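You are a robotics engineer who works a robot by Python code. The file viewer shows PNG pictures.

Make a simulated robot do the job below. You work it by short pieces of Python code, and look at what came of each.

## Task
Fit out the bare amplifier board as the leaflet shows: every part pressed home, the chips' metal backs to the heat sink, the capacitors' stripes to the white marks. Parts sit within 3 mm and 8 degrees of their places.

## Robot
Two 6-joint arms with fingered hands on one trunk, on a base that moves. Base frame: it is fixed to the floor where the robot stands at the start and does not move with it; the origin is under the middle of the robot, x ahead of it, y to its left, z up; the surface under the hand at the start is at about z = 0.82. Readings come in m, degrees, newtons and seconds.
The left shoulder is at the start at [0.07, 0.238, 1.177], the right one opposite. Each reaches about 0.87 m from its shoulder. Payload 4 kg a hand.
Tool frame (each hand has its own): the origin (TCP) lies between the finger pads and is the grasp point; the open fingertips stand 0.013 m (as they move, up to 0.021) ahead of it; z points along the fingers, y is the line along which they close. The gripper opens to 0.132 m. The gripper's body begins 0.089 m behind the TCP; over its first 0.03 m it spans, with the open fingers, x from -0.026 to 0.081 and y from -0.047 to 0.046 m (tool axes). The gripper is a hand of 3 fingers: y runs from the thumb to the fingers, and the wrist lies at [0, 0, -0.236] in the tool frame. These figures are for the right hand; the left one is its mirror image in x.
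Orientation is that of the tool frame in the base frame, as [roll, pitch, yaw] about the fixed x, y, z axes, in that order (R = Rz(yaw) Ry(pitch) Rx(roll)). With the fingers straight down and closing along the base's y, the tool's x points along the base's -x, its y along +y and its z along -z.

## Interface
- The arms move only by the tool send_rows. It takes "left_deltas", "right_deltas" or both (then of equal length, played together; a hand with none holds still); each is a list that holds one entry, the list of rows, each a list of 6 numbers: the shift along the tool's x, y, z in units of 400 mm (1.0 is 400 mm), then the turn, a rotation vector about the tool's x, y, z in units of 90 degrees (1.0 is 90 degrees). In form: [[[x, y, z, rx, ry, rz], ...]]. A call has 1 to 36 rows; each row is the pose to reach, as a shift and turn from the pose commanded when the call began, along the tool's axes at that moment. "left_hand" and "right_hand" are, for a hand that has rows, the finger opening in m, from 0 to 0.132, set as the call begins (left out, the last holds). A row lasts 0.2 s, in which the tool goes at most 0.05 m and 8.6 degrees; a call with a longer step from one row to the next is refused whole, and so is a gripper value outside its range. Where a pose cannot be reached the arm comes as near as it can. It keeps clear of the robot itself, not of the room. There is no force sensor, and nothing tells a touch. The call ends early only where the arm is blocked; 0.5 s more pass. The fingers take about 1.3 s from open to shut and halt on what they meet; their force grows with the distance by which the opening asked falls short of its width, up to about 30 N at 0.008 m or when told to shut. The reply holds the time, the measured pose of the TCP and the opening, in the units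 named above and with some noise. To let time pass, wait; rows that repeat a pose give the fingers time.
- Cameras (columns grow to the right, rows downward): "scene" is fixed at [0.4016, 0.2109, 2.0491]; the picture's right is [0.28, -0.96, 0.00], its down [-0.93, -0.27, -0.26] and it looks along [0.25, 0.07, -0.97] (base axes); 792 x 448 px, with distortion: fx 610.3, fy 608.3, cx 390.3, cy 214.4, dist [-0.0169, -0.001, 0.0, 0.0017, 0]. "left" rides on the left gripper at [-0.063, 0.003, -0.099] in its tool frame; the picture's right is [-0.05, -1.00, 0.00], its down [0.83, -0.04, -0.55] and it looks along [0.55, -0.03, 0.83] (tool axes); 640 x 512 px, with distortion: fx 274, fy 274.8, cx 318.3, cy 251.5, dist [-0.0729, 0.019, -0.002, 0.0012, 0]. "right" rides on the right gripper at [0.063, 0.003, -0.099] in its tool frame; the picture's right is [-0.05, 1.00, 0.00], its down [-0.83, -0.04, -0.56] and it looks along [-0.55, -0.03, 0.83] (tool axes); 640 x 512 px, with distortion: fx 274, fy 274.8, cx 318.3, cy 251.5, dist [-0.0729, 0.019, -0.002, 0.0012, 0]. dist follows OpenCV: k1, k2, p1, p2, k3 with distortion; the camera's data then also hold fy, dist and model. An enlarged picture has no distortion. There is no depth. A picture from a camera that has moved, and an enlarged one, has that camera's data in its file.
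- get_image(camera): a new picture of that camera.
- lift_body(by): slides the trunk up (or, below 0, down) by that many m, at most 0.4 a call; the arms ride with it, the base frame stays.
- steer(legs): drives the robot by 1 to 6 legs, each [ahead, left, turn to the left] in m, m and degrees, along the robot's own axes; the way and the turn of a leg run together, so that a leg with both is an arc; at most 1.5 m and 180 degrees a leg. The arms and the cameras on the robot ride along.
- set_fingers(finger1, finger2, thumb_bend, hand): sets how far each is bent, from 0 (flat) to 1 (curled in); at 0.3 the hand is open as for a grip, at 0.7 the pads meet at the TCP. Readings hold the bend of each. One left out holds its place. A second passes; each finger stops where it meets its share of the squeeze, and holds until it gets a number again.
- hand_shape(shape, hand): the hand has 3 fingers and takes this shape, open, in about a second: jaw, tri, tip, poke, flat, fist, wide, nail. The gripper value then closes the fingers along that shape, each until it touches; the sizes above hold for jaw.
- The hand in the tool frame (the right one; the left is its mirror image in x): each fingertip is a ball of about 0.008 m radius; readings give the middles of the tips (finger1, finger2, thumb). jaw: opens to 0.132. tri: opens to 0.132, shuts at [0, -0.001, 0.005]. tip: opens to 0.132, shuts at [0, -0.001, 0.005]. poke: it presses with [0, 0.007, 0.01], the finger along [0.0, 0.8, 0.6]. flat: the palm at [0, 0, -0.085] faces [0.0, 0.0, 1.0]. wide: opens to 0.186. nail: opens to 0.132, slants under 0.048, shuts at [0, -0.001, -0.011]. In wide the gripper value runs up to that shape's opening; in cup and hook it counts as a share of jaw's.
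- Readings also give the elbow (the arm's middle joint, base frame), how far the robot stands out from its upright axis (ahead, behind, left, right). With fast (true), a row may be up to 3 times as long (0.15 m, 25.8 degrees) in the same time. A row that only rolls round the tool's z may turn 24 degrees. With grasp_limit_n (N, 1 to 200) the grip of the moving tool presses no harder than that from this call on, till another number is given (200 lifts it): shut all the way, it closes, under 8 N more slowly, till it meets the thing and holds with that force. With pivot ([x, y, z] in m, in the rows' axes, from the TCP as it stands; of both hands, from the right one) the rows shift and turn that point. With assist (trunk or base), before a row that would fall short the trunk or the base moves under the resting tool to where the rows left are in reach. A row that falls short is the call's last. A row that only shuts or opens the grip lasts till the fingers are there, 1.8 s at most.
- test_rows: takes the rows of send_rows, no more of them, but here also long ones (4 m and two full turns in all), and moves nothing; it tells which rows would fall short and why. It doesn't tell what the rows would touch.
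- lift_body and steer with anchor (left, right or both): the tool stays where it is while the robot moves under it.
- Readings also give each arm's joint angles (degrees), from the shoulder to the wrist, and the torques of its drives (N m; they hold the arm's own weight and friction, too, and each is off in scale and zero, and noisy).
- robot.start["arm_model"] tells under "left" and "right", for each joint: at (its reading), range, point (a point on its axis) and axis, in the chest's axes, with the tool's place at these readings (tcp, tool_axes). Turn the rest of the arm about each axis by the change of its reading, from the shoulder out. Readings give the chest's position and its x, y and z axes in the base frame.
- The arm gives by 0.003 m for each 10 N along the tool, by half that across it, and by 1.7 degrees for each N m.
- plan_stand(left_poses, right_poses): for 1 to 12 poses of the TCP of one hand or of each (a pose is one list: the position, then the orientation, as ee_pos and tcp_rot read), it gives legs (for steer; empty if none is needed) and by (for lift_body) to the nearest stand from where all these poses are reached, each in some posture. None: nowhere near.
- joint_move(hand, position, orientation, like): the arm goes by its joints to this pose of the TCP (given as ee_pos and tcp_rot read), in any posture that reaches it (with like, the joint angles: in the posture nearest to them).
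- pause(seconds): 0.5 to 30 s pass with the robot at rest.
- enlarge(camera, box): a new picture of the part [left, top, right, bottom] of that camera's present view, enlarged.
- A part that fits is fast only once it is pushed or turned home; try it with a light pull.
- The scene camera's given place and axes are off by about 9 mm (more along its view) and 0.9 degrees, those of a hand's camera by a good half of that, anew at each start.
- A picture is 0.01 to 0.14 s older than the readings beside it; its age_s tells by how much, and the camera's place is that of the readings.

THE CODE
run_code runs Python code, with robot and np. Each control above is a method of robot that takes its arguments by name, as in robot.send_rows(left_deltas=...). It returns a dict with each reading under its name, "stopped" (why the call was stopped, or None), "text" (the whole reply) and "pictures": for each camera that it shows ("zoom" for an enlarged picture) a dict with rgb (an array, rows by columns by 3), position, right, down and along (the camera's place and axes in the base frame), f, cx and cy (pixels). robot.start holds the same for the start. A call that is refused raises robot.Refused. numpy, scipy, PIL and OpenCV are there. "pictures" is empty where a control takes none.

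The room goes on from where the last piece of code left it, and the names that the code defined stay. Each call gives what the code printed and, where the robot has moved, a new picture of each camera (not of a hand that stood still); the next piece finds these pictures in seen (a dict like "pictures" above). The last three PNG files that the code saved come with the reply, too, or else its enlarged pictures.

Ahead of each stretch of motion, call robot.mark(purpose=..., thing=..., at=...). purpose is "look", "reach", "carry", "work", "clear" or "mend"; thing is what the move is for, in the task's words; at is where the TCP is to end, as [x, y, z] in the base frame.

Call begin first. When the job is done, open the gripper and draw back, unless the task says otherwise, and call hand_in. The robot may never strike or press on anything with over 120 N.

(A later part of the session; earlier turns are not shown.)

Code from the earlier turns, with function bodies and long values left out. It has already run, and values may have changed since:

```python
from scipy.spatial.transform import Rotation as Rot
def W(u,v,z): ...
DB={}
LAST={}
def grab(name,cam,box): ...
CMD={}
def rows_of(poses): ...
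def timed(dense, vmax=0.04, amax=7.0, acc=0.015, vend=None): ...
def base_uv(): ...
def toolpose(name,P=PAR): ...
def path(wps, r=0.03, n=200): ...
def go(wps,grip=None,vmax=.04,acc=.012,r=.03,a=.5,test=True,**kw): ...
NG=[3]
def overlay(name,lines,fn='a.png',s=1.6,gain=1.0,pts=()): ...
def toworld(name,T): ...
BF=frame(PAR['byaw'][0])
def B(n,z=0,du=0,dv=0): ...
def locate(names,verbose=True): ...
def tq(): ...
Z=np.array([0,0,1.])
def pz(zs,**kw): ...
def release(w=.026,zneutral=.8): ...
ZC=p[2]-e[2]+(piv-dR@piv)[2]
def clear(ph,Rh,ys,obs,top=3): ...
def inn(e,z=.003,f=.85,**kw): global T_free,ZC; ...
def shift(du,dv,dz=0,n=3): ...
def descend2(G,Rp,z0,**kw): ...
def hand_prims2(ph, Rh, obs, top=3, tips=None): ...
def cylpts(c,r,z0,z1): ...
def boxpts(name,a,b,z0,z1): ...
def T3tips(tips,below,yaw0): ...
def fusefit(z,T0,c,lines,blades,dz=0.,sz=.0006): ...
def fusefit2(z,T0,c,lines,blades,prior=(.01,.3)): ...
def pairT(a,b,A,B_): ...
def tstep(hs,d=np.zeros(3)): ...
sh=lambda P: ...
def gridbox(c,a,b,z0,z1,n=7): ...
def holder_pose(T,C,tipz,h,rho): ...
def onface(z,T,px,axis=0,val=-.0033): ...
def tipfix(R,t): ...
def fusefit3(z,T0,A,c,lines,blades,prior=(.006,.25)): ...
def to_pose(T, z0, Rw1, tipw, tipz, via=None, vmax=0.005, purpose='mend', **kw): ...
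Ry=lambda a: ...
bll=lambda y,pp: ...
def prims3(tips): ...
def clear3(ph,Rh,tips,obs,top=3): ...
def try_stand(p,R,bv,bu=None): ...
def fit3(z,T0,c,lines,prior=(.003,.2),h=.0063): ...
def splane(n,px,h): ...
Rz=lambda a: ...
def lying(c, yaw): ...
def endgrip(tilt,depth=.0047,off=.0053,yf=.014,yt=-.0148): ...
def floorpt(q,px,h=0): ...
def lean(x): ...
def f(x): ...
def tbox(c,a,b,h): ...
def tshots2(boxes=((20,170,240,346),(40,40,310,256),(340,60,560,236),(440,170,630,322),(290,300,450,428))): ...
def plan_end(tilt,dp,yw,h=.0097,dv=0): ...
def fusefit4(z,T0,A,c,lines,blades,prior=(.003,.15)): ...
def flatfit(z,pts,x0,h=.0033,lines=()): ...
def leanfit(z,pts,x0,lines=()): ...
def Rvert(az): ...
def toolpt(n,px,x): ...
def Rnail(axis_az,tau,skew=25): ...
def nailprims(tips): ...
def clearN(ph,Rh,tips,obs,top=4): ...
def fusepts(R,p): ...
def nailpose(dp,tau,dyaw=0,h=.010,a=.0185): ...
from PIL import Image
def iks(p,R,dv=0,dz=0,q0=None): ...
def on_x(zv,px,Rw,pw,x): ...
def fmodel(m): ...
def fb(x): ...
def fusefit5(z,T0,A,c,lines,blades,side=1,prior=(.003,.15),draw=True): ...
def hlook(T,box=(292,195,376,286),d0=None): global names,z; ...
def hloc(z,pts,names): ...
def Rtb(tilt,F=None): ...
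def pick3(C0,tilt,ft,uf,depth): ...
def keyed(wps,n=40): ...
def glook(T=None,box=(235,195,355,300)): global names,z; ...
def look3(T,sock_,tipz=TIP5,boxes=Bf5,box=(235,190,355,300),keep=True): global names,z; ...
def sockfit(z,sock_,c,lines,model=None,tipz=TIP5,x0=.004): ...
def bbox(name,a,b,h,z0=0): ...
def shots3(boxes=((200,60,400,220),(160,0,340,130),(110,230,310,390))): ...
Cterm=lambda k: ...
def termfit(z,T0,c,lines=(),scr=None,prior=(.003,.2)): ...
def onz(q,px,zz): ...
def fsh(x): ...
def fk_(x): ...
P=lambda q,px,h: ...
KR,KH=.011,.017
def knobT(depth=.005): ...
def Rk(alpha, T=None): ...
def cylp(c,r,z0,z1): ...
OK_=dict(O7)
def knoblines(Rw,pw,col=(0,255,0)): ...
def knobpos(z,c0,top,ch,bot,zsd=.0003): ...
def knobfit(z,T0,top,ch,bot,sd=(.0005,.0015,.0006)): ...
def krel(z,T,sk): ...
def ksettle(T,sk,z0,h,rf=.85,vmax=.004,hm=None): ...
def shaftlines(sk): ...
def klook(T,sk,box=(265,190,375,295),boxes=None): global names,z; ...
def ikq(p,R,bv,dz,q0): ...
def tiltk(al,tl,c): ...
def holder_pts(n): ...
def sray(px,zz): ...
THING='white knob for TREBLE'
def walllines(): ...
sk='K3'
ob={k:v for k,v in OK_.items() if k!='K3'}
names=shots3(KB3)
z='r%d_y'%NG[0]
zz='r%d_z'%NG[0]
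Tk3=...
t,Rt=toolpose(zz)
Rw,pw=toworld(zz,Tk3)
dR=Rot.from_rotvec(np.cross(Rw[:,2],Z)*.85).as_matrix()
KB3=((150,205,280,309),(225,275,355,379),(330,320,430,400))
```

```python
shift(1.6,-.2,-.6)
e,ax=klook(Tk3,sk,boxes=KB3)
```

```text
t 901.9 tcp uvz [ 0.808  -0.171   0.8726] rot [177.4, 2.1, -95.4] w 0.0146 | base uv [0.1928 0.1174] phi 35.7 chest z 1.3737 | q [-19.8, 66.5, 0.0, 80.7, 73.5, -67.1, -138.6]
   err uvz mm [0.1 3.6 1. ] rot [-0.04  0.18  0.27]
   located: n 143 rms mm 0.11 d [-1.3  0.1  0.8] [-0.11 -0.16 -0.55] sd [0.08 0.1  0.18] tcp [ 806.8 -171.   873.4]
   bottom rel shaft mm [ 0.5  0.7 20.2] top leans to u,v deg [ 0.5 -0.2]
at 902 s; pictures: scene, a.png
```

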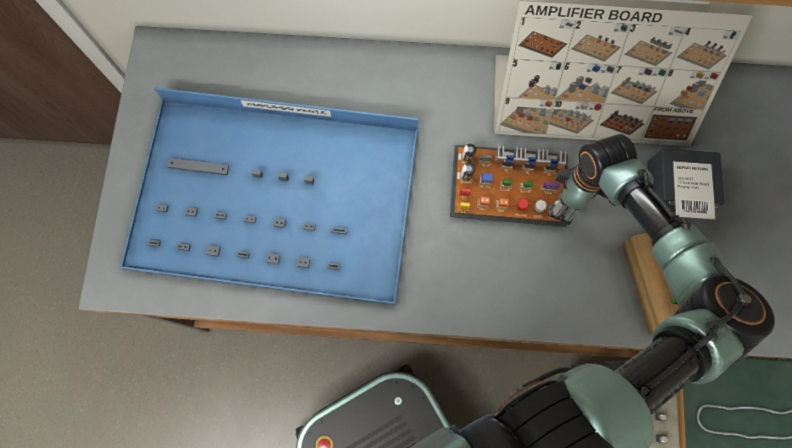

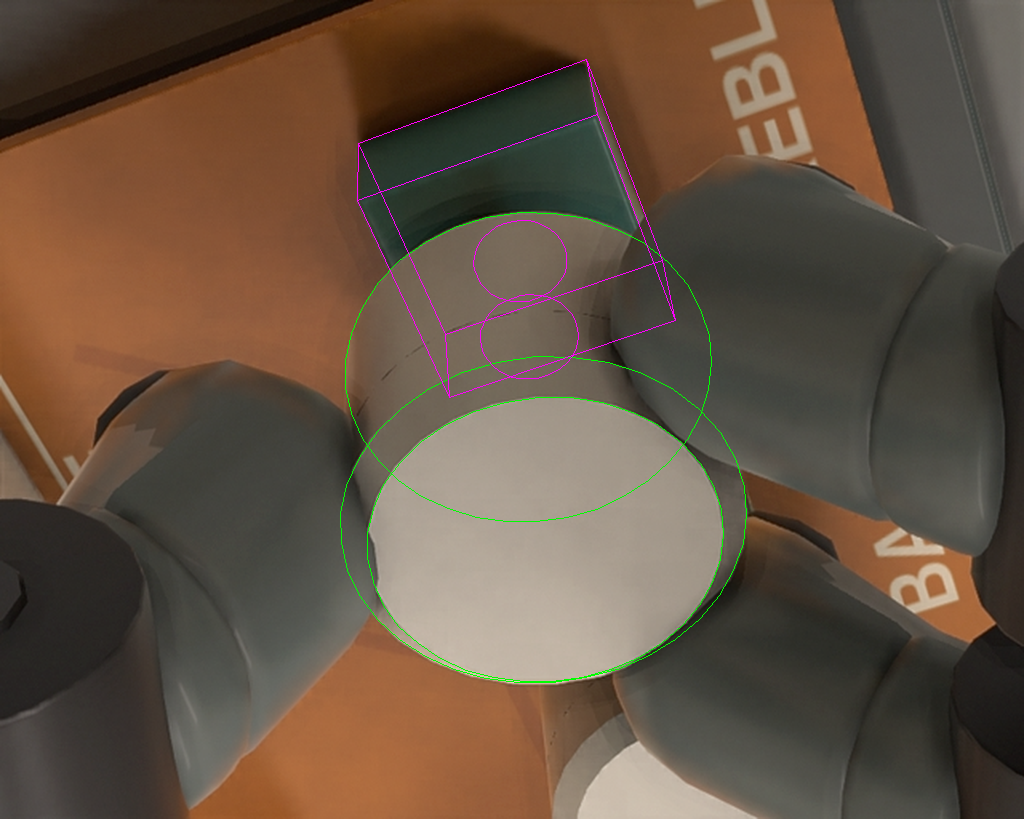

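```python
inn(e,.0115,f=.9)
e2,ax=klook(Tk3,sk,boxes=KB3)
```

```text
t 903.9 tcp uvz [ 0.8072 -0.1722  0.8635] rot [177.4, 2.1, -95.4] w 0.0152 | base uv [0.1928 0.1174] phi 35.7 chest z 1.3737 | q [-18.2, 64.1, 0.0, 79.1, 71.4, -67.9, -139.9]
   err uvz mm [-0.4  3.   0.6] rot [-0.04  0.18  0.27]
   hand pushes with uvz N [ 0.1  0.3 -0.5]
   located: n 122 rms mm 0.11 d [-0.7  0.4  0.1] [-0.07 -0.14 -0.57] sd [0.1  0.1  0.18] tcp [ 806.5 -171.8  863.6]
   bottom rel shaft mm [ 0.3 -0.1 10.4] top leans to u,v deg [ 0.5 -0.2]
at 904 s; pictures: scene, right, a.png
```

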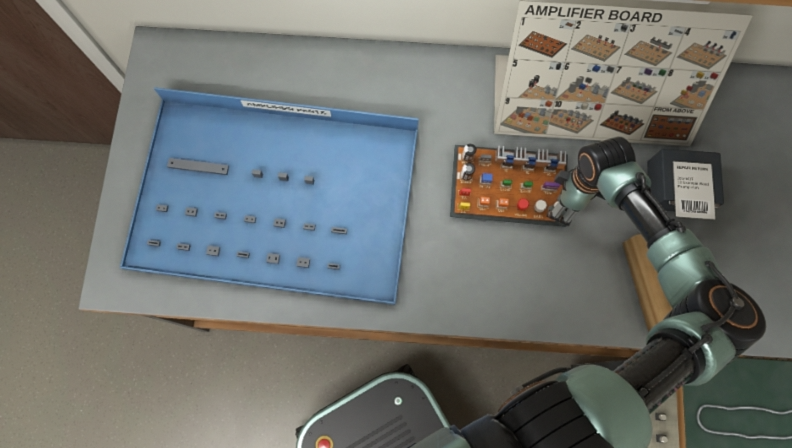

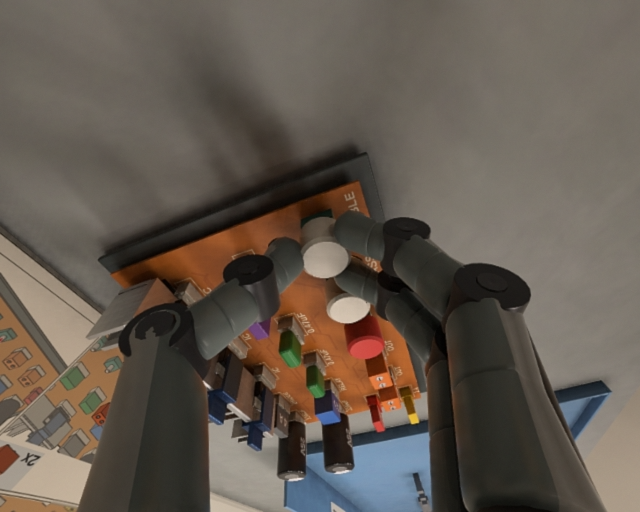

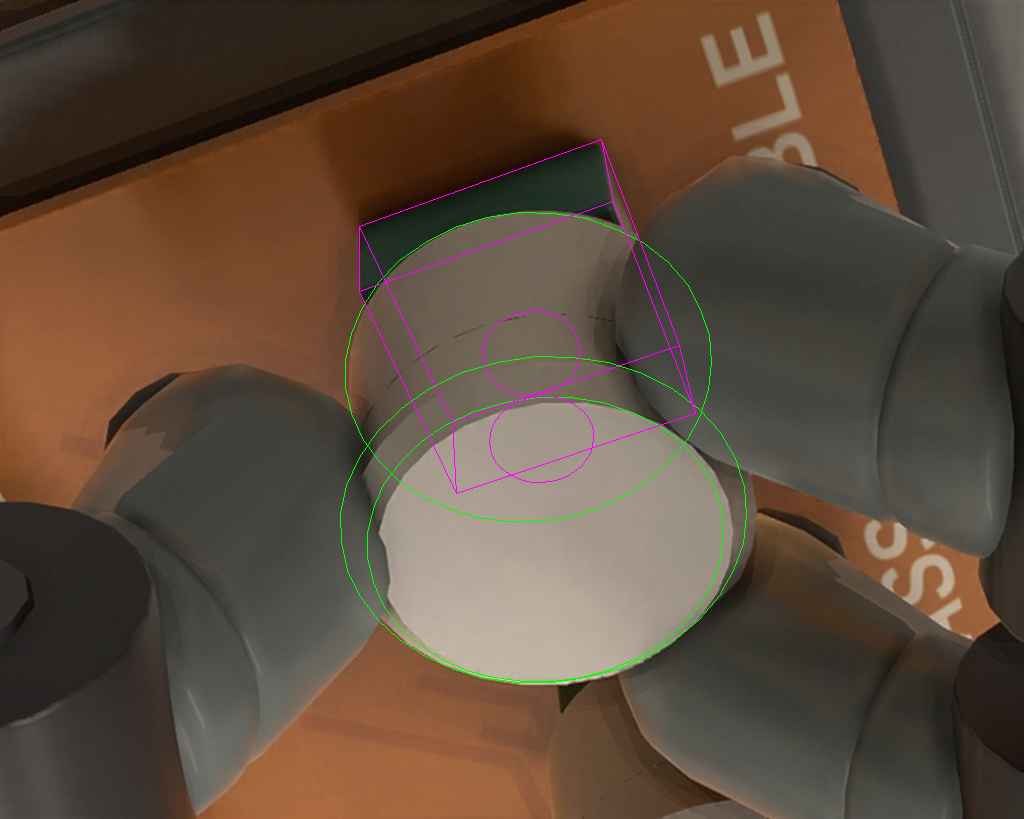

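```python
robot.mark(purpose='work',thing=THING,at=list(CMD['p']-Z*.004))
pz([10,8.5,7,5.5,4,2.6,1.3,0,-1.2,-2.3,-3.2,-3.6])
e2,ax=klook(Tk3,sk,boxes=KB3); overlay(z,knoblines(BF,B('K3',.025)),'a.png',gain=1.3); print(LAST['right_fingertips'])
```

```text
t 906.5 tcp uvz [ 0.8069 -0.1724  0.8573] rot [177.7, 2.2, -95.7] w 0.0168 | base uv [0.1928 0.1174] phi 35.7 chest z 1.3731 | q [-16.4, 62.0, 0.0, 77.3, 69.4, -68.4, -141.1]
   err uvz mm [-0.7  2.8  9.5] rot [-0.03 -0.13 -0.04]
   hand pushes with uvz N [  0.9  -0.7 -18. ]
   located: n 92 rms mm 0.09 d [-0.1  0.4  0.6] [-0.21 -0.16 -0.56] sd [0.12 0.13 0.22] tcp [ 806.7 -172.1  857.9]
   bottom rel shaft mm [ 0.5 -0.4  4.7] top leans to u,v deg [ 0.1 -0.1]
[[0.0124, 0.0137, 0.003], [-0.012, 0.0134, 0.0039], [-0.0002, -0.0143, 0.0019]]
at 906 s; pictures: scene, right, left, a.png
```

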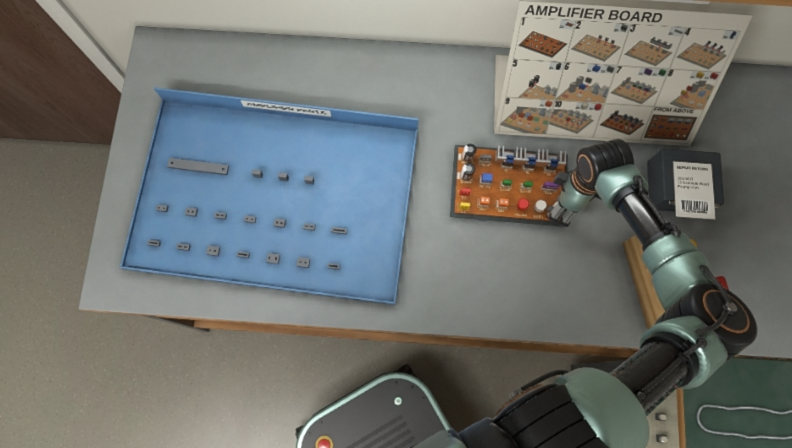

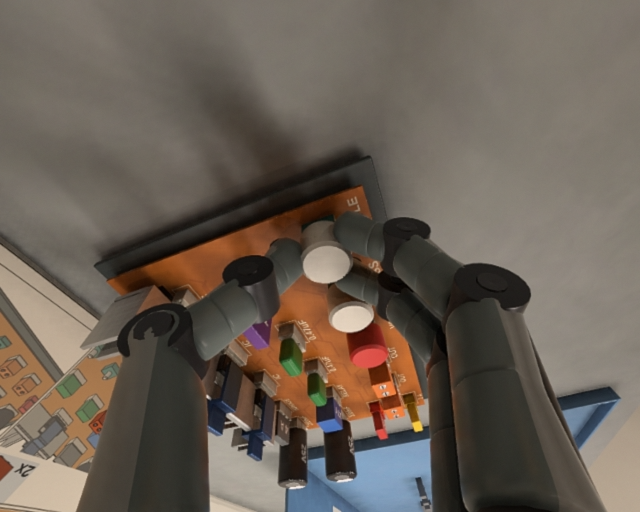

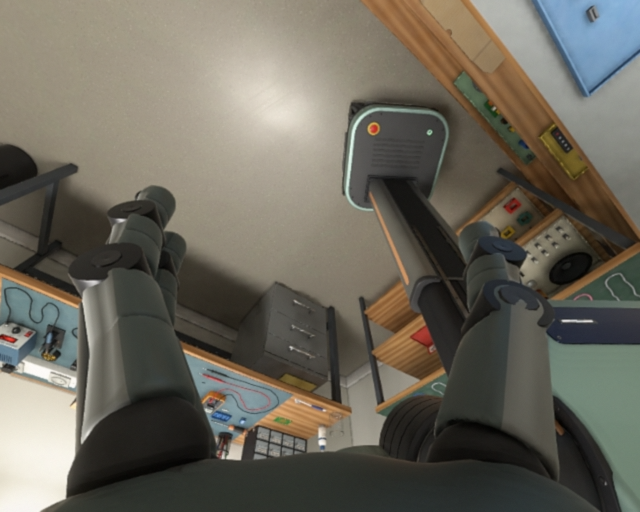

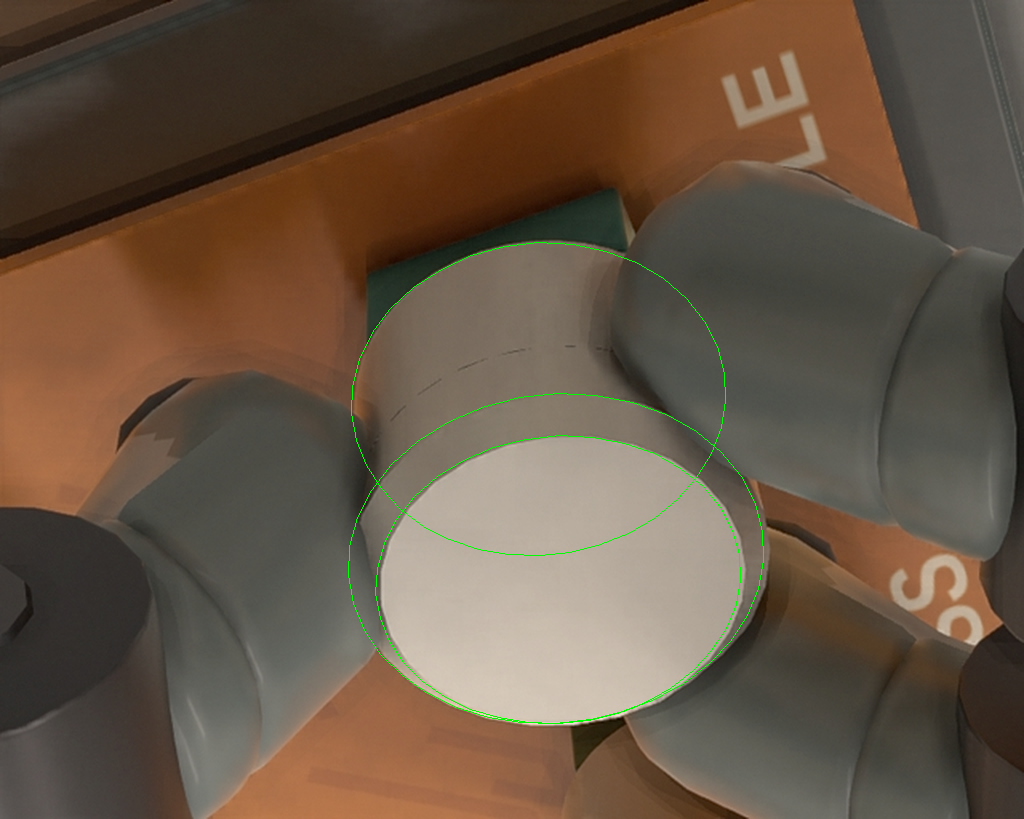

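```python
robot.mark(purpose='work',thing=THING,at=list(CMD['p']+Z*.014))
pz([-.5,3,6,8.5,10,10.6])
e2,ax=klook(Tk3,sk,boxes=KB3); overlay(z,knoblines(BF,B('K3',.025)),'a.png',gain=1.3); print(LAST['right_fingertips'],ZC)
```

```text
t 908.1 tcp uvz [ 0.8067 -0.1731  0.8607] rot [177.5, 2.1, -95.8] w 0.0145 | base uv [0.1928 0.1174] phi 35.7 chest z 1.374 | q [-18.2, 63.8, 0.0, 79.0, 71.0, -67.7, -139.5]
   err uvz mm [-0.8  2.1 -1.3] rot [-0.07  0.09 -0.13]
   hand pushes with uvz N [ 0.4 -0.9  6.2]
   located: n 105 rms mm 0.1 d [-0.   1.   0.2] [-0.1  -0.13 -0.61] sd [0.11 0.12 0.19] tcp [ 806.7 -172.1  860.9]
   bottom rel shaft mm [ 0.5 -0.4  7.7] top leans to u,v deg [ 0.4 -0.1]
[[0.0124, 0.0148, 0.0049], [-0.0118, 0.0136, 0.0048], [0.0, -0.0134, 0.003]] 0.8514319063039842
at 908 s; pictures: scene, right, left, a.png
```

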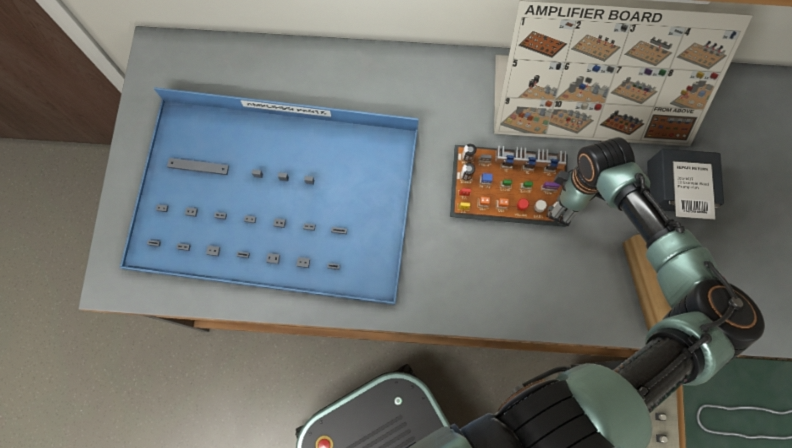

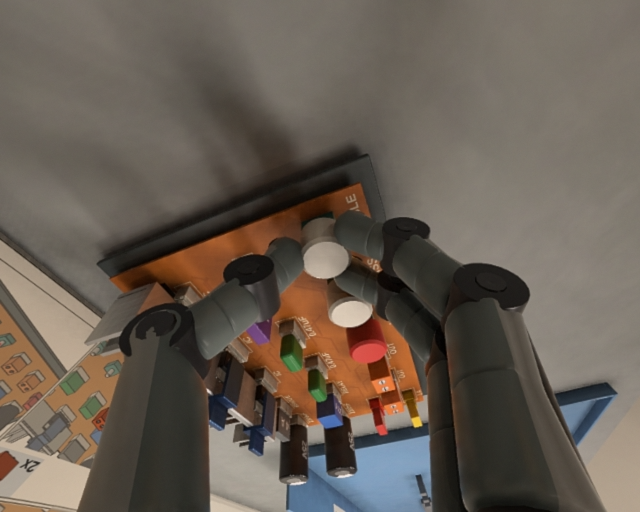

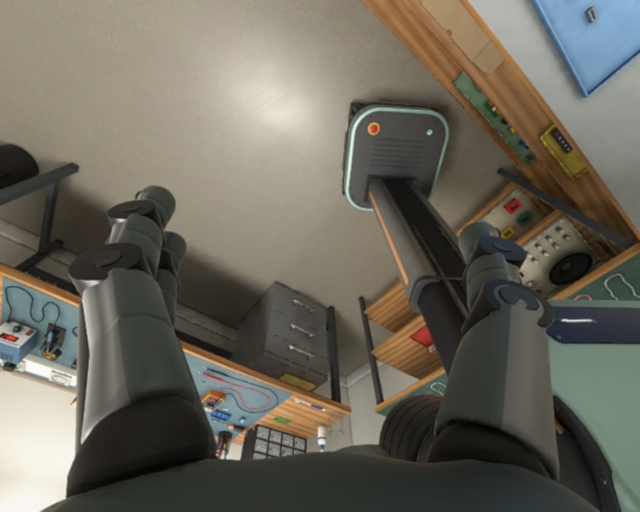

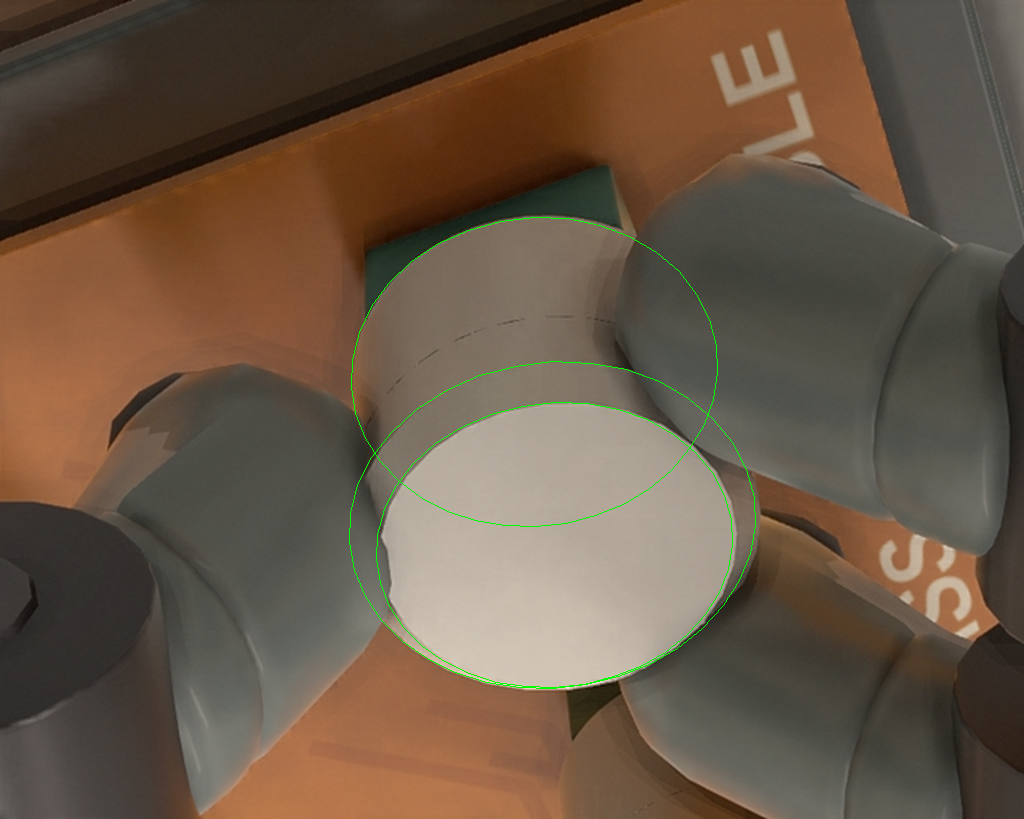

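```python
release(.022,8.3)
print(LAST['right_fingertips'])
e2,ax=klook(Tk3,sk,boxes=KB3); overlay(z,knoblines(BF,B('K3',.025)),'a.png',gain=1.3)
t,Rt=toolpose(z); OK_['K3']=np.vstack([OK_['K3'],cylp(B('K3',0),KR,.008,.025)])
ft=np.array(LAST['right_fingertips'])[:,1]
for h in (0,.005,.01,.015,.02,.03): print(h,[(float(a),b,c) for a,b,c in clear(t+Z*h,Rt,tuple(ft),OK_,3)])
```

```text
t 909.1 tcp uvz [ 0.8069 -0.1745  0.8614] rot [177.5, 2.1, -95.8] w 0.0205 | base uv [0.1928 0.1174] phi 35.7 chest z 1.3742 | q [-18.3, 63.9, 0.0, 78.9, 71.1, -67.5, -139.6]
   err uvz mm [-0.7  0.8  1.7] rot [-0.07  0.09 -0.13]
[[0.0119, 0.0179, 0.0041], [-0.0122, 0.0185, 0.0046], [-0.0001, -0.0182, 0.0037]]
   located: n 108 rms mm 0.09 d [-1.1  1.  -0.1] [-0.15 -0.19 -0.6 ] sd [0.11 0.12 0.19] tcp [ 805.8 -173.4  861.3]
   bottom rel shaft mm [-0.5 -1.8  8.1] top leans to u,v deg [ 0.3 -0.1]
0 [(0.6, 'K3', 'th tip'), (5.5, 'K2', 'f2 tip'), (5.8, 'TN', 'th dip')]
0.005 [(0.5, 'K3', 'th tip'), (5.4, 'K2', 'f2 tip'), (7.4, 'TN', 'th dip')]
0.01 [(1.6, 'K3', 'th tip'), (6.4, 'K2', 'f2 tip'), (10.8, 'TN', 'th dip')]
0.015 [(4.6, 'K3', 'th tip'), (8.8, 'K2', 'f2 tip'), (14.4, 'TN', 'th tip')]
0.02 [(8.6, 'K3', 'th tip'), (11.4, 'K2', 'f2 nail'), (16.2, 'TN', 'th tip')]
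0.03 [(17.4, 'K3', 'f1 nail'), (18.6, 'K2', 'f2 nail'), (20.8, 'TN', 'th nail')]
at 909 s; pictures: scene, right, a.png
```

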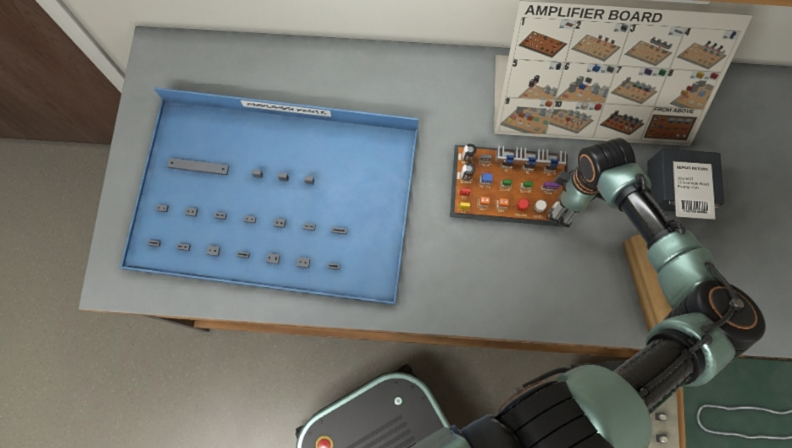

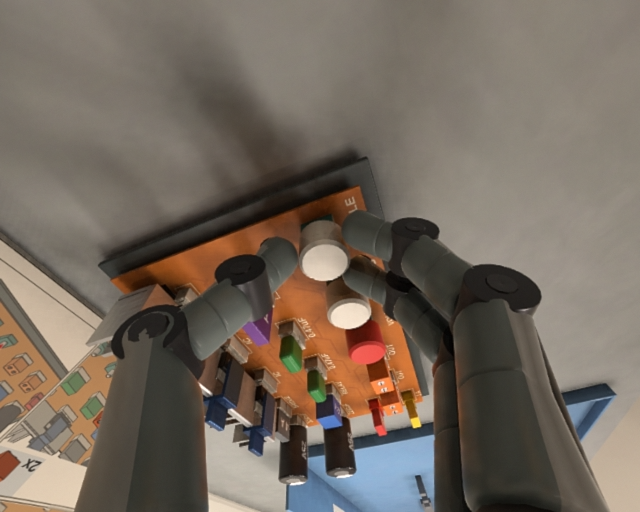

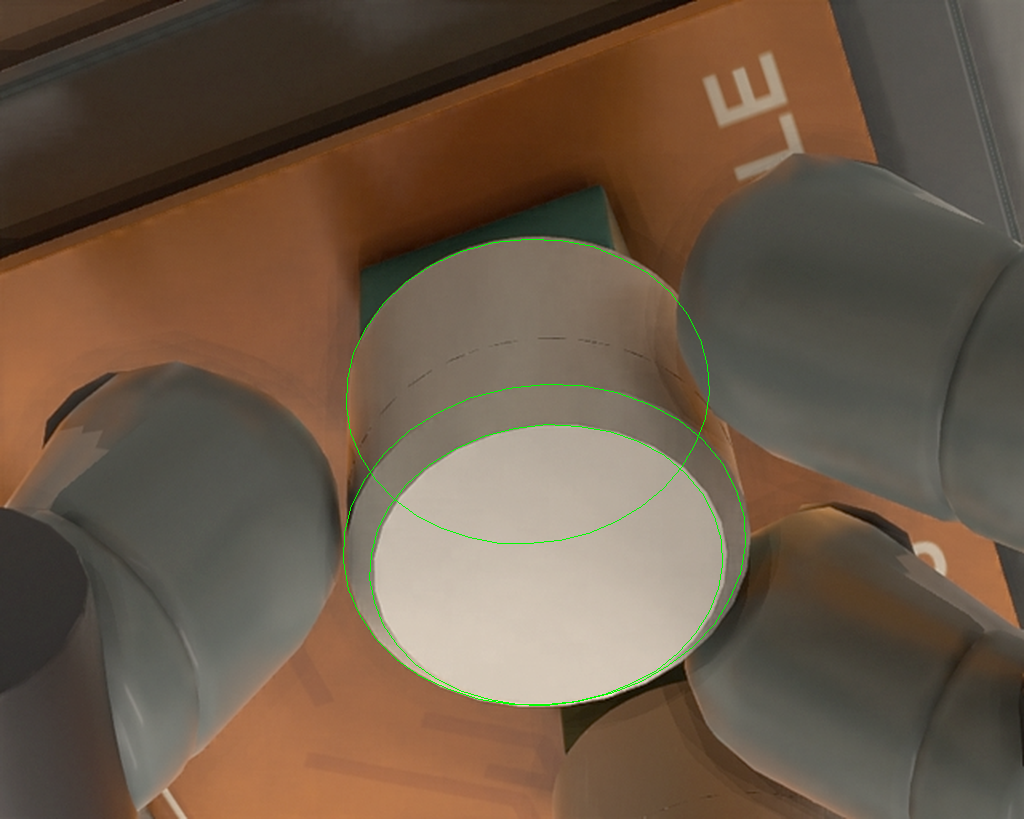

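```python
p=CMD['p'].copy(); R=CMD['R'].copy()
robot.mark(purpose='clear',thing='amplifier board',at=list(p+Z*.11+W(0,.02,0)))
go([(p+Z*.008+W(.0007,0,0),R),(p+Z*.035+W(.0007,0,0),R),(p+Z*.075+W(0,.008,0),R)],vmax=.02,acc=.005,r=.01,a=0)
go([(p+Z*.105+W(.0,.02,0),R)],grip=.132,vmax=.008,acc=.004,a=0,grasp_limit_n=200)
```

```text
right hand would fall short: row 6, 7, 8 (row 6: the arm can't take that pose from this posture; short by 0.009 m and 0.0 degrees; the last pose is in reach with the trunk moved by 0.05 m; with assist the robot looks for a place from which the rows are in reach)
right fingertips at the last pose, as now bent (base frame): [[0.804, -0.014, 0.932], [0.807, 0.01, 0.931], [0.841, -0.006, 0.931]]
Traceback (most recent call last):
  File "code550", line 3, in <module>
    go([(p+Z*.008+W(.0007,0,0),R),(p+Z*.035+W(.0007,0,0),R),(p+Z*.075+W(0,.008,0),R)],vmax=.02,acc=.005,r=.01,a=0)
    ~~^^^^^^^^^^^^^^^^^^^^^^^^^^^^^^^^^^^^^^^^^^^^^^^^^^^^^^^^^^^^^^^^^^^^^^^^^^^^^^^^^^^^^^^^^^^^^^^^^^^^^^^^^^^^
  File "code29", line 28, in go
    if 'short' in t: print(t); raise RuntimeError('not in reach')
                               ^^^^^^^^^^^^^^^^^^^^^^^^^^^^^^^^^^
RuntimeError: not in reach
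at 909 s; pictures: scene
```

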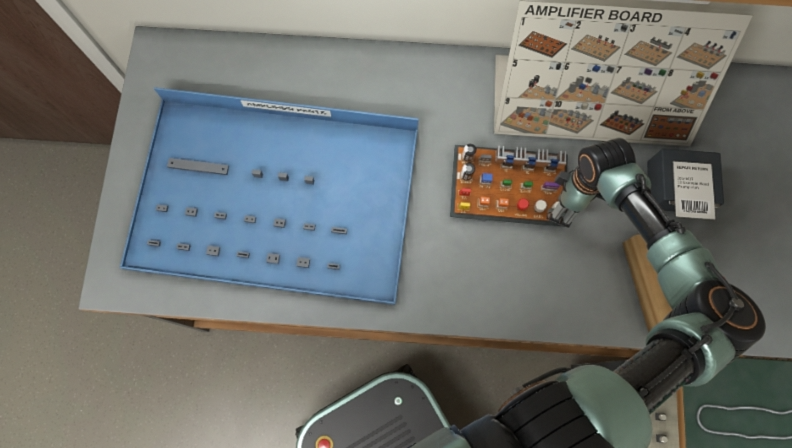

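```python
for dv,du,h in ((.05,0,.075),(.06,-.01,.08),(.08,-.02,.08),(.08,0,.08)):
    poses=timed(path([(p+Z*.008+W(.0007,0,0),R),(p+Z*.034+W(.0007,0,0),R),(p+Z*h+W(du,dv,0),R)],.012),vmax=.02,acc=.005)
    print(dv,du,h,robot.test_rows(right_deltas=[rows_of(poses)])['text'][:60].replace('\n',' '),ikq(poses[-1][0],R,base_uv()[0][1],0,np.array(LAST['right_joint angles'])))
    for dv2,du2,h2 in ((.11,-.05,.11),(.12,-.03,.11)):
        print('    ',dv2,du2,h2,ikq(p+Z*h2+W(du2,dv2,0),R,base_uv()[0][1],0,np.array(LAST['right_joint angles'])))
```

```text
0.05 0 0.075 every row is in reach right fingertips at the last pose, as  ([-23.0, 77.0, 0.0, 93.0, 79.0, -68.0, -126.0], 0.0)
     0.11 -0.05 0.11 ([-30.0, 90.0, 0.0, 109.0, 83.0, -61.0, -108.0], 5.2376)
     0.12 -0.03 0.11 ([-16.0, 73.0, 0.0, 106.0, 73.0, -78.0, -113.0], 0.0)
0.06 -0.01 0.08 every row is in reach right fingertips at the last pose, as  ([-27.0, 81.0, 0.0, 96.0, 82.0, -64.0, -122.0], 0.0)
     0.11 -0.05 0.11 ([-30.0, 90.0, 0.0, 109.0, 83.0, -61.0, -108.0], 5.2376)
     0.12 -0.03 0.11 ([-16.0, 73.0, 0.0, 106.0, 73.0, -78.0, -113.0], 0.0)
0.08 -0.02 0.08 every row is in reach right fingertips at the last pose, as  ([-23.0, 77.0, 0.0, 99.0, 76.0, -69.0, -119.0], 0.0)
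     0.11 -0.05 0.11 ([-30.0, 90.0, 0.0, 109.0, 83.0, -61.0, -108.0], 5.2376)
     0.12 -0.03 0.11 ([-16.0, 73.0, 0.0, 106.0, 73.0, -78.0, -113.0], 0.0)
0.08 0 0.08 every row is in reach right fingertips at the last pose, as  ([-14.0, 69.0, 0.0, 95.0, 71.0, -77.0, -124.0], 0.0)
     0.11 -0.05 0.11 ([-30.0, 90.0, 0.0, 109.0, 83.0, -61.0, -108.0], 5.2376)
     0.12 -0.03 0.11 ([-16.0, 73.0, 0.0, 106.0, 73.0, -78.0, -113.0], 0.0)
at 909 s; pictures: scene
```

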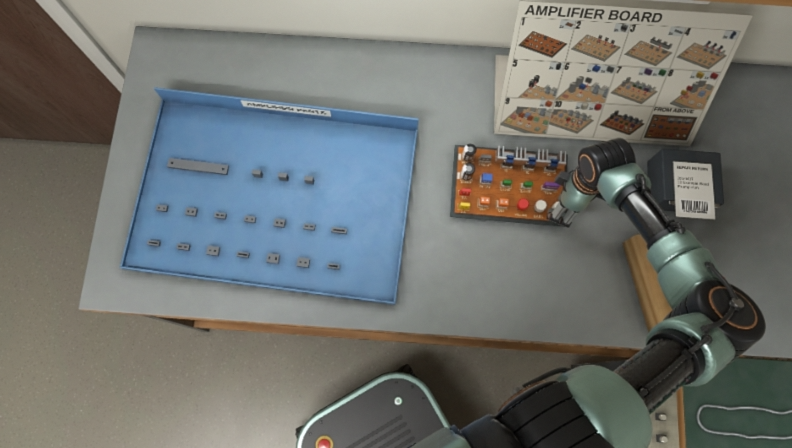

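```python
robot.mark(purpose='clear',thing='amplifier board',at=list(p+Z*.075+W(0,.08,0)))
go([(p+Z*.008+W(.0007,0,0),R),(p+Z*.036+W(.0007,0,0),R),(p+Z*.075+W(0,.08,0),R)],vmax=.024,acc=.005,r=.012,a=.5)
```

```text
t 911.4 tcp uvz [ 0.8063 -0.0933  0.9353] rot [177.6, 2.1, -95.7] w 0.0225 | base uv [0.1928 0.1174] phi 35.7 chest z 1.3742 | q [-14.4, 68.4, 0.0, 94.5, 70.7, -76.8, -123.9]
   err uvz mm [-1.2  1.9  0.6] rot [-0.1  -0.01 -0.04]
at 911 s; pictures: scene, right
```

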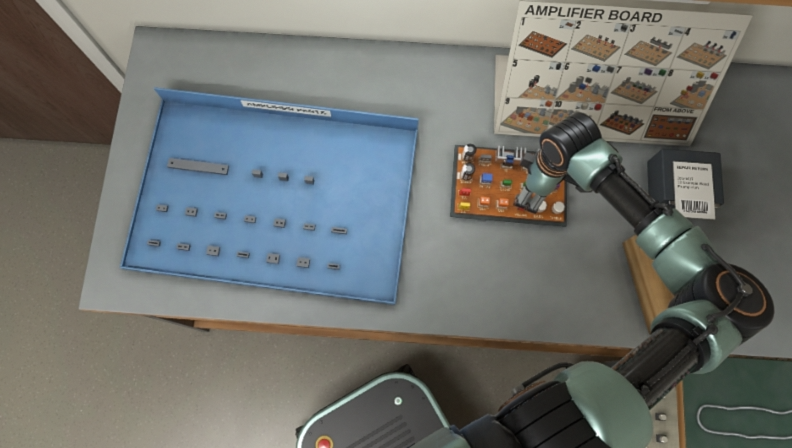

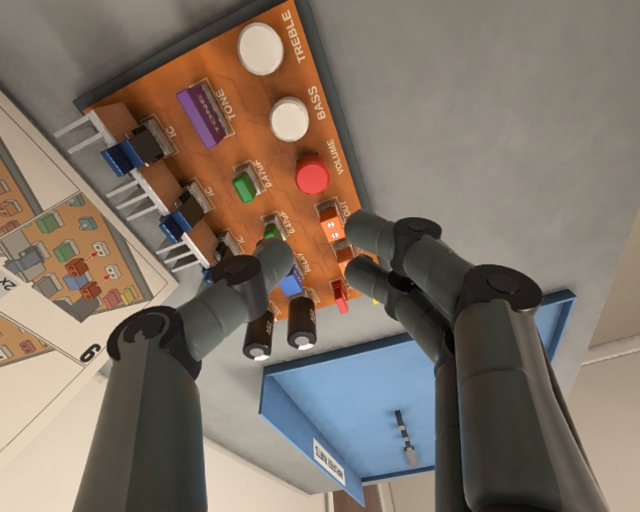

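```python
names=shots3(((140,60,300,188),(90,100,250,228),(200,130,360,258))); locate(names)
g=names[0].split('_')[0]
grab(g+'_f1','right',[160,10,390,210]); overlay(g+'_f1',sum([knoblines(BF,B(k,.025)) for k in ('K1','K2','K3')],[]),'a.png',gain=1.2)
grab(g+'_f2','right',[45,90,265,290]); overlay(g+'_f2',[],'b.png',gain=1.4)
grab(g+'_f3','right',[220,190,400,370]); overlay(g+'_f3',[],'c.png',gain=1.4)
```

```text
located: n 228 rms mm 0.08 d [-0.9  1.1 -0.2] [-0.14 -0.45 -0.63] sd [0.14 0.13 0.13] tcp [805.5 -92.2 935.1]
at 911 s; pictures: a.png, b.png, c.png
```

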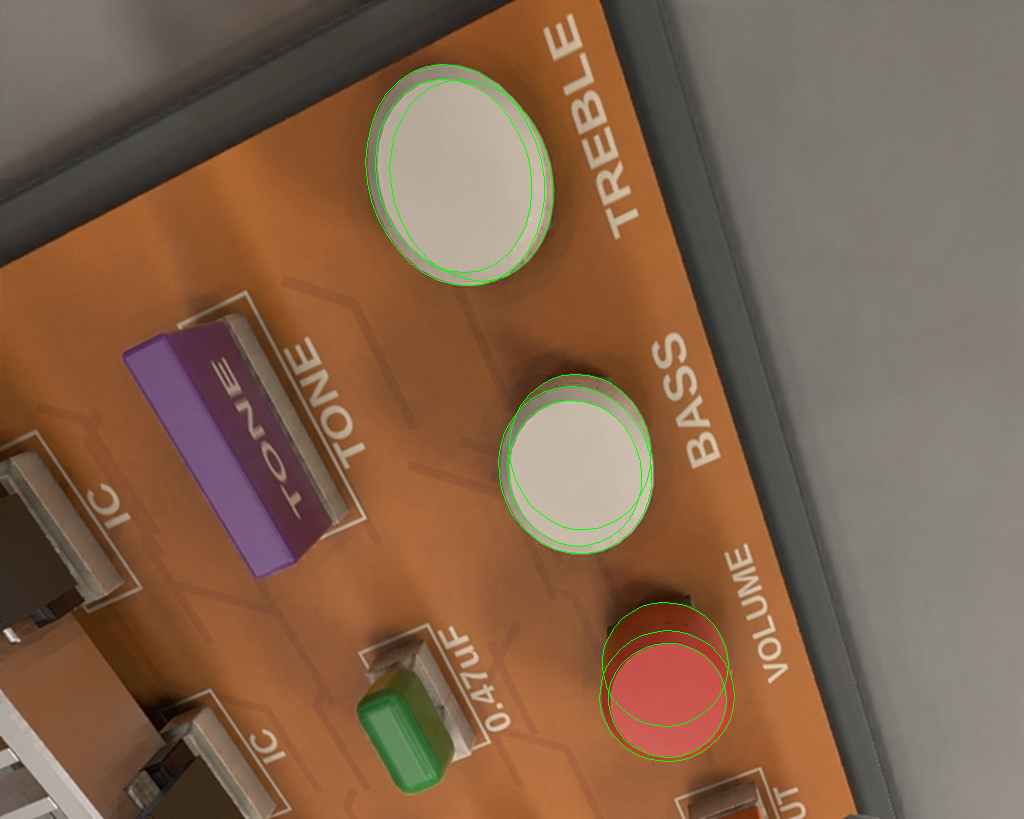

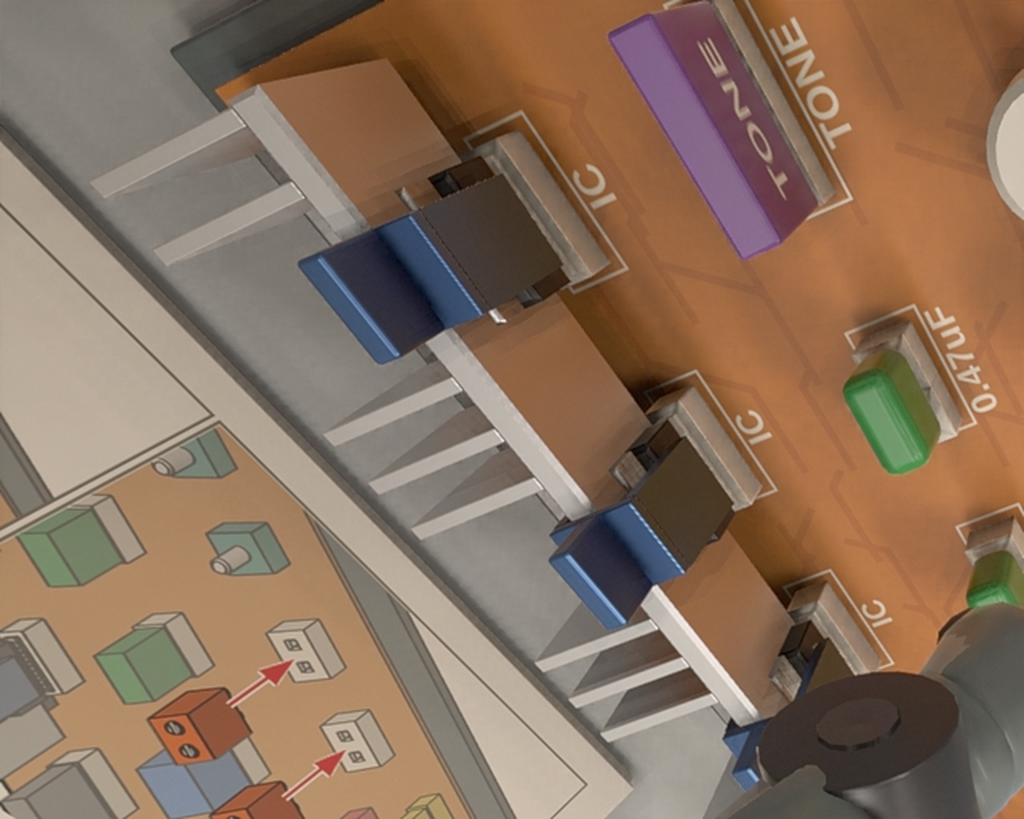

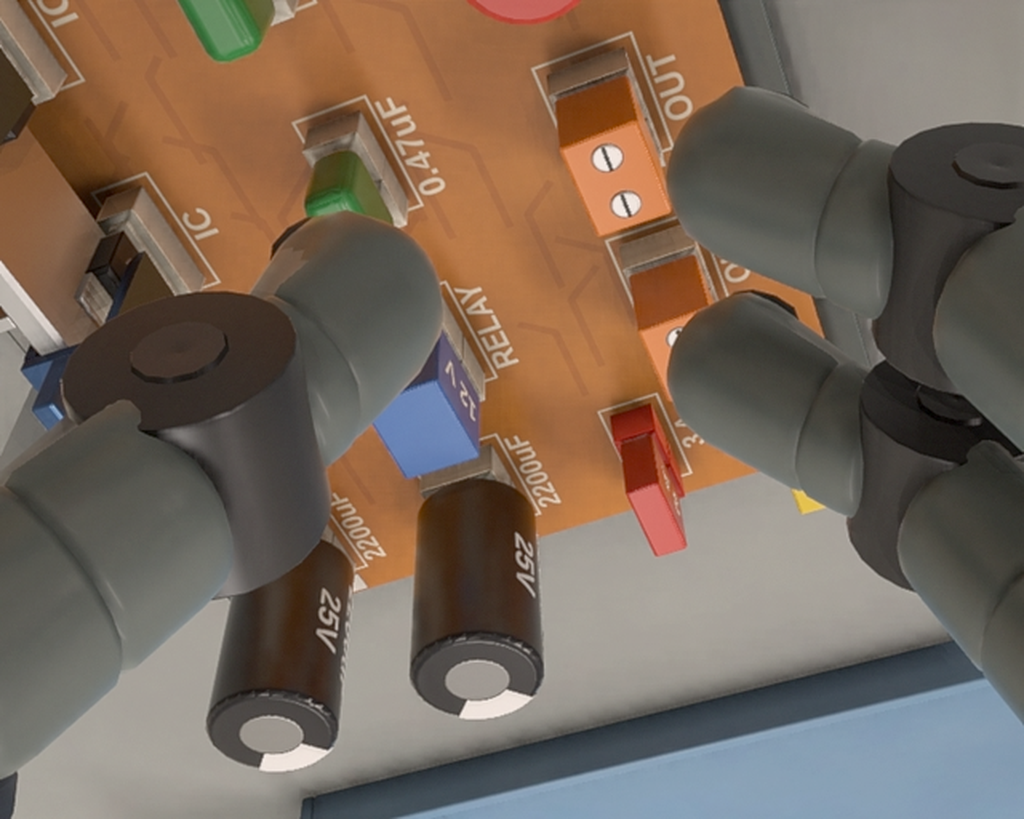

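```python
p=CMD['p'].copy(); R=CMD['R'].copy()
tg=W(.745,.02,.975)
print(ikq(tg,R,base_uv()[0][1],0,np.array(LAST['right_joint angles'])))
robot.mark(purpose='clear',thing='amplifier board',at=list(tg))
go([(p+W(-.008,.04,.025),R),(tg,R)],grip=.132,vmax=.025,acc=.006,r=.03,a=.5,grasp_limit_n=200)
```

```text
([-3.0, 50.0, 0.0, 113.0, 54.0, -100.0, -109.0], 0.0)
t 914.0 tcp uvz [0.7451 0.0204 0.9765] rot [177.6, 2.1, -95.7] w 0.1321 | base uv [0.1928 0.1174] phi 35.8 chest z 1.3742 | q [-3.6, 51.1, 0.0, 113.1, 55.3, -99.6, -108.9]
   err uvz mm [0.1 0.4 1.5] rot [-0.05 -0.   -0.02]
at 914 s; pictures: scene, right
```

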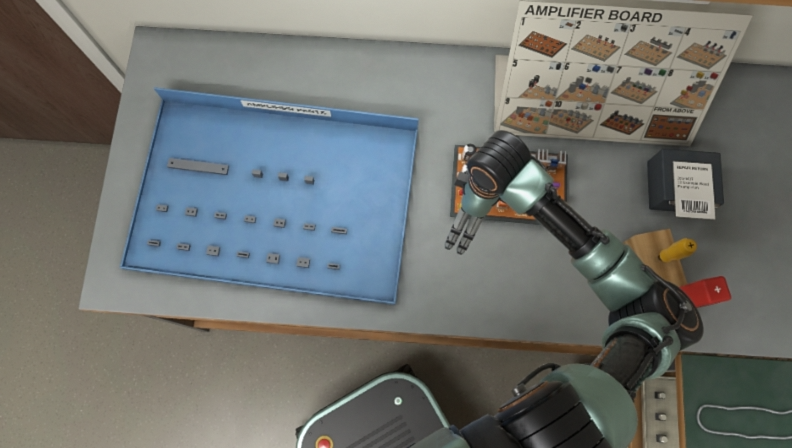

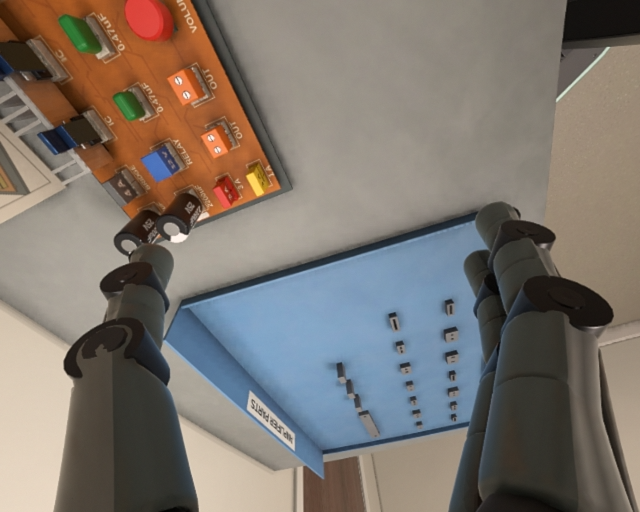

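```python
names=shots3(((60,40,220,168),(120,100,290,236),(10,10,170,138))); locate(names)
g=names[0].split('_')[0]
grab(g+'_f1','right',[90,110,290,270]); overlay(g+'_f1',[],'a.png',gain=1.4)
grab(g+'_f2','right',[0,0,240,192]); overlay(g+'_f2',[],'b.png',gain=1.4)
pts=np.vstack([v[::3] for k,v in OK_.items() if k not in('board','table')])
```

```text
located: n 249 rms mm 0.1 d [ 0.   1.8 -1. ] [-0.03 -0.38 -0.63] sd [0.14 0.18 0.21] tcp [745.2  22.2 975.5]
at 914 s; pictures: a.png, b.png
```

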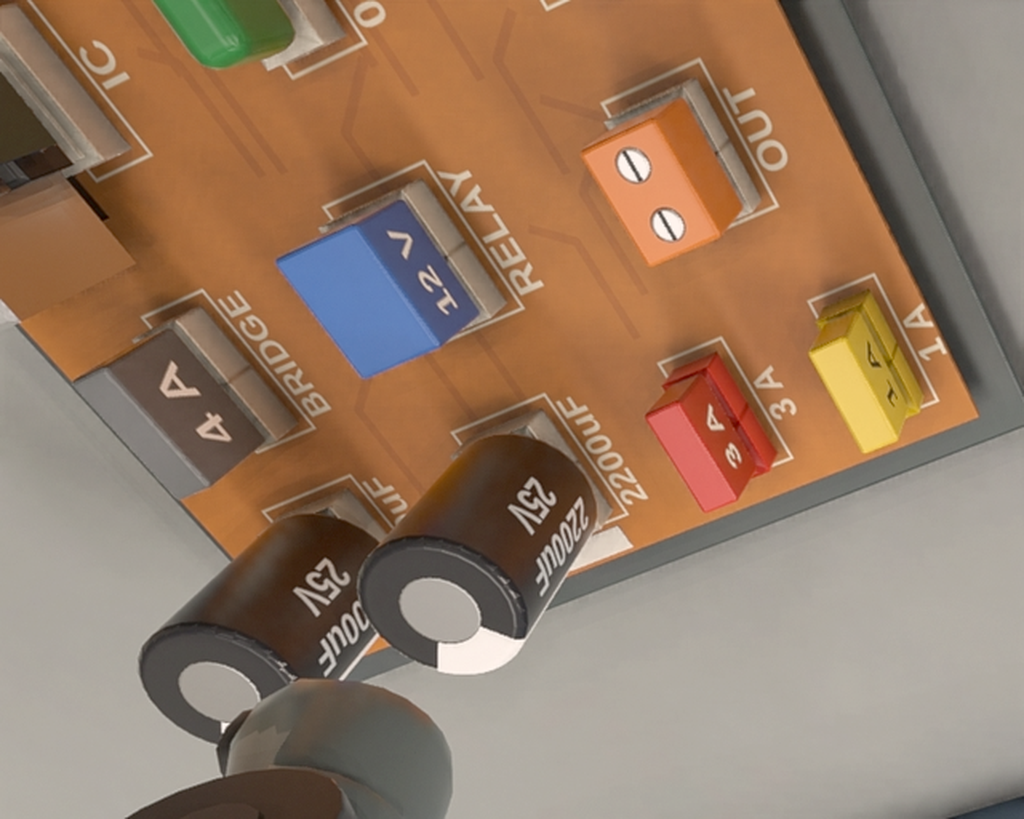

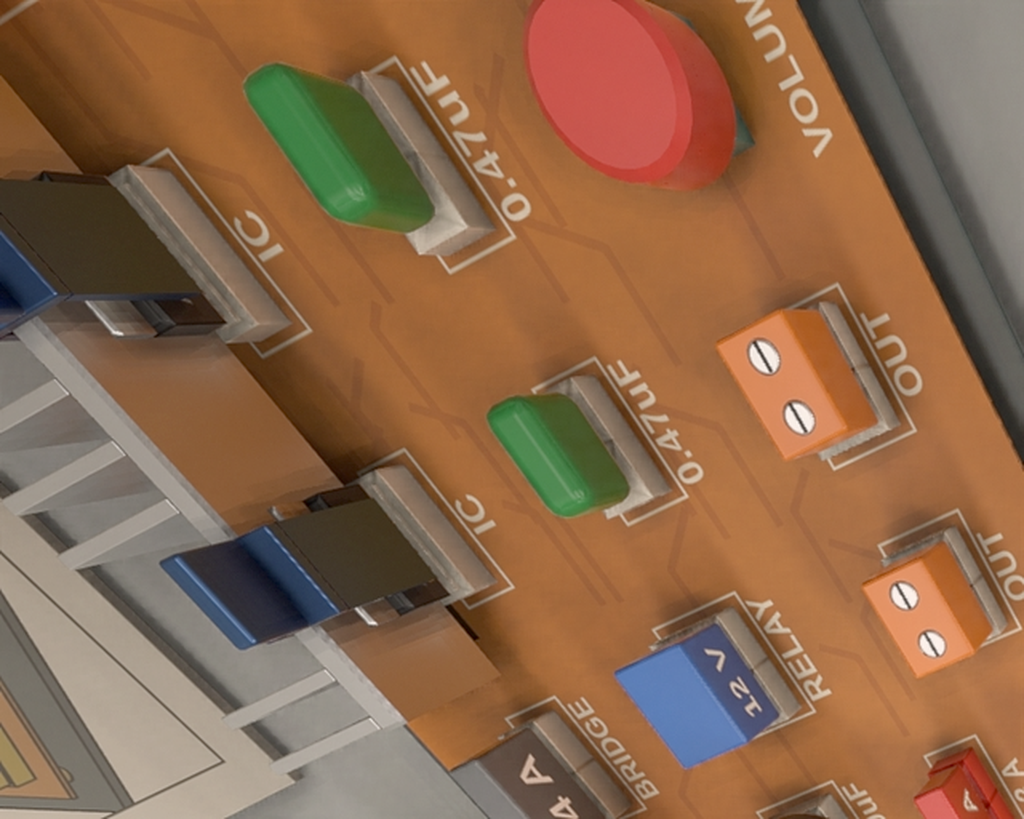

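Request:
hand_in()

```text
Handed in.
```

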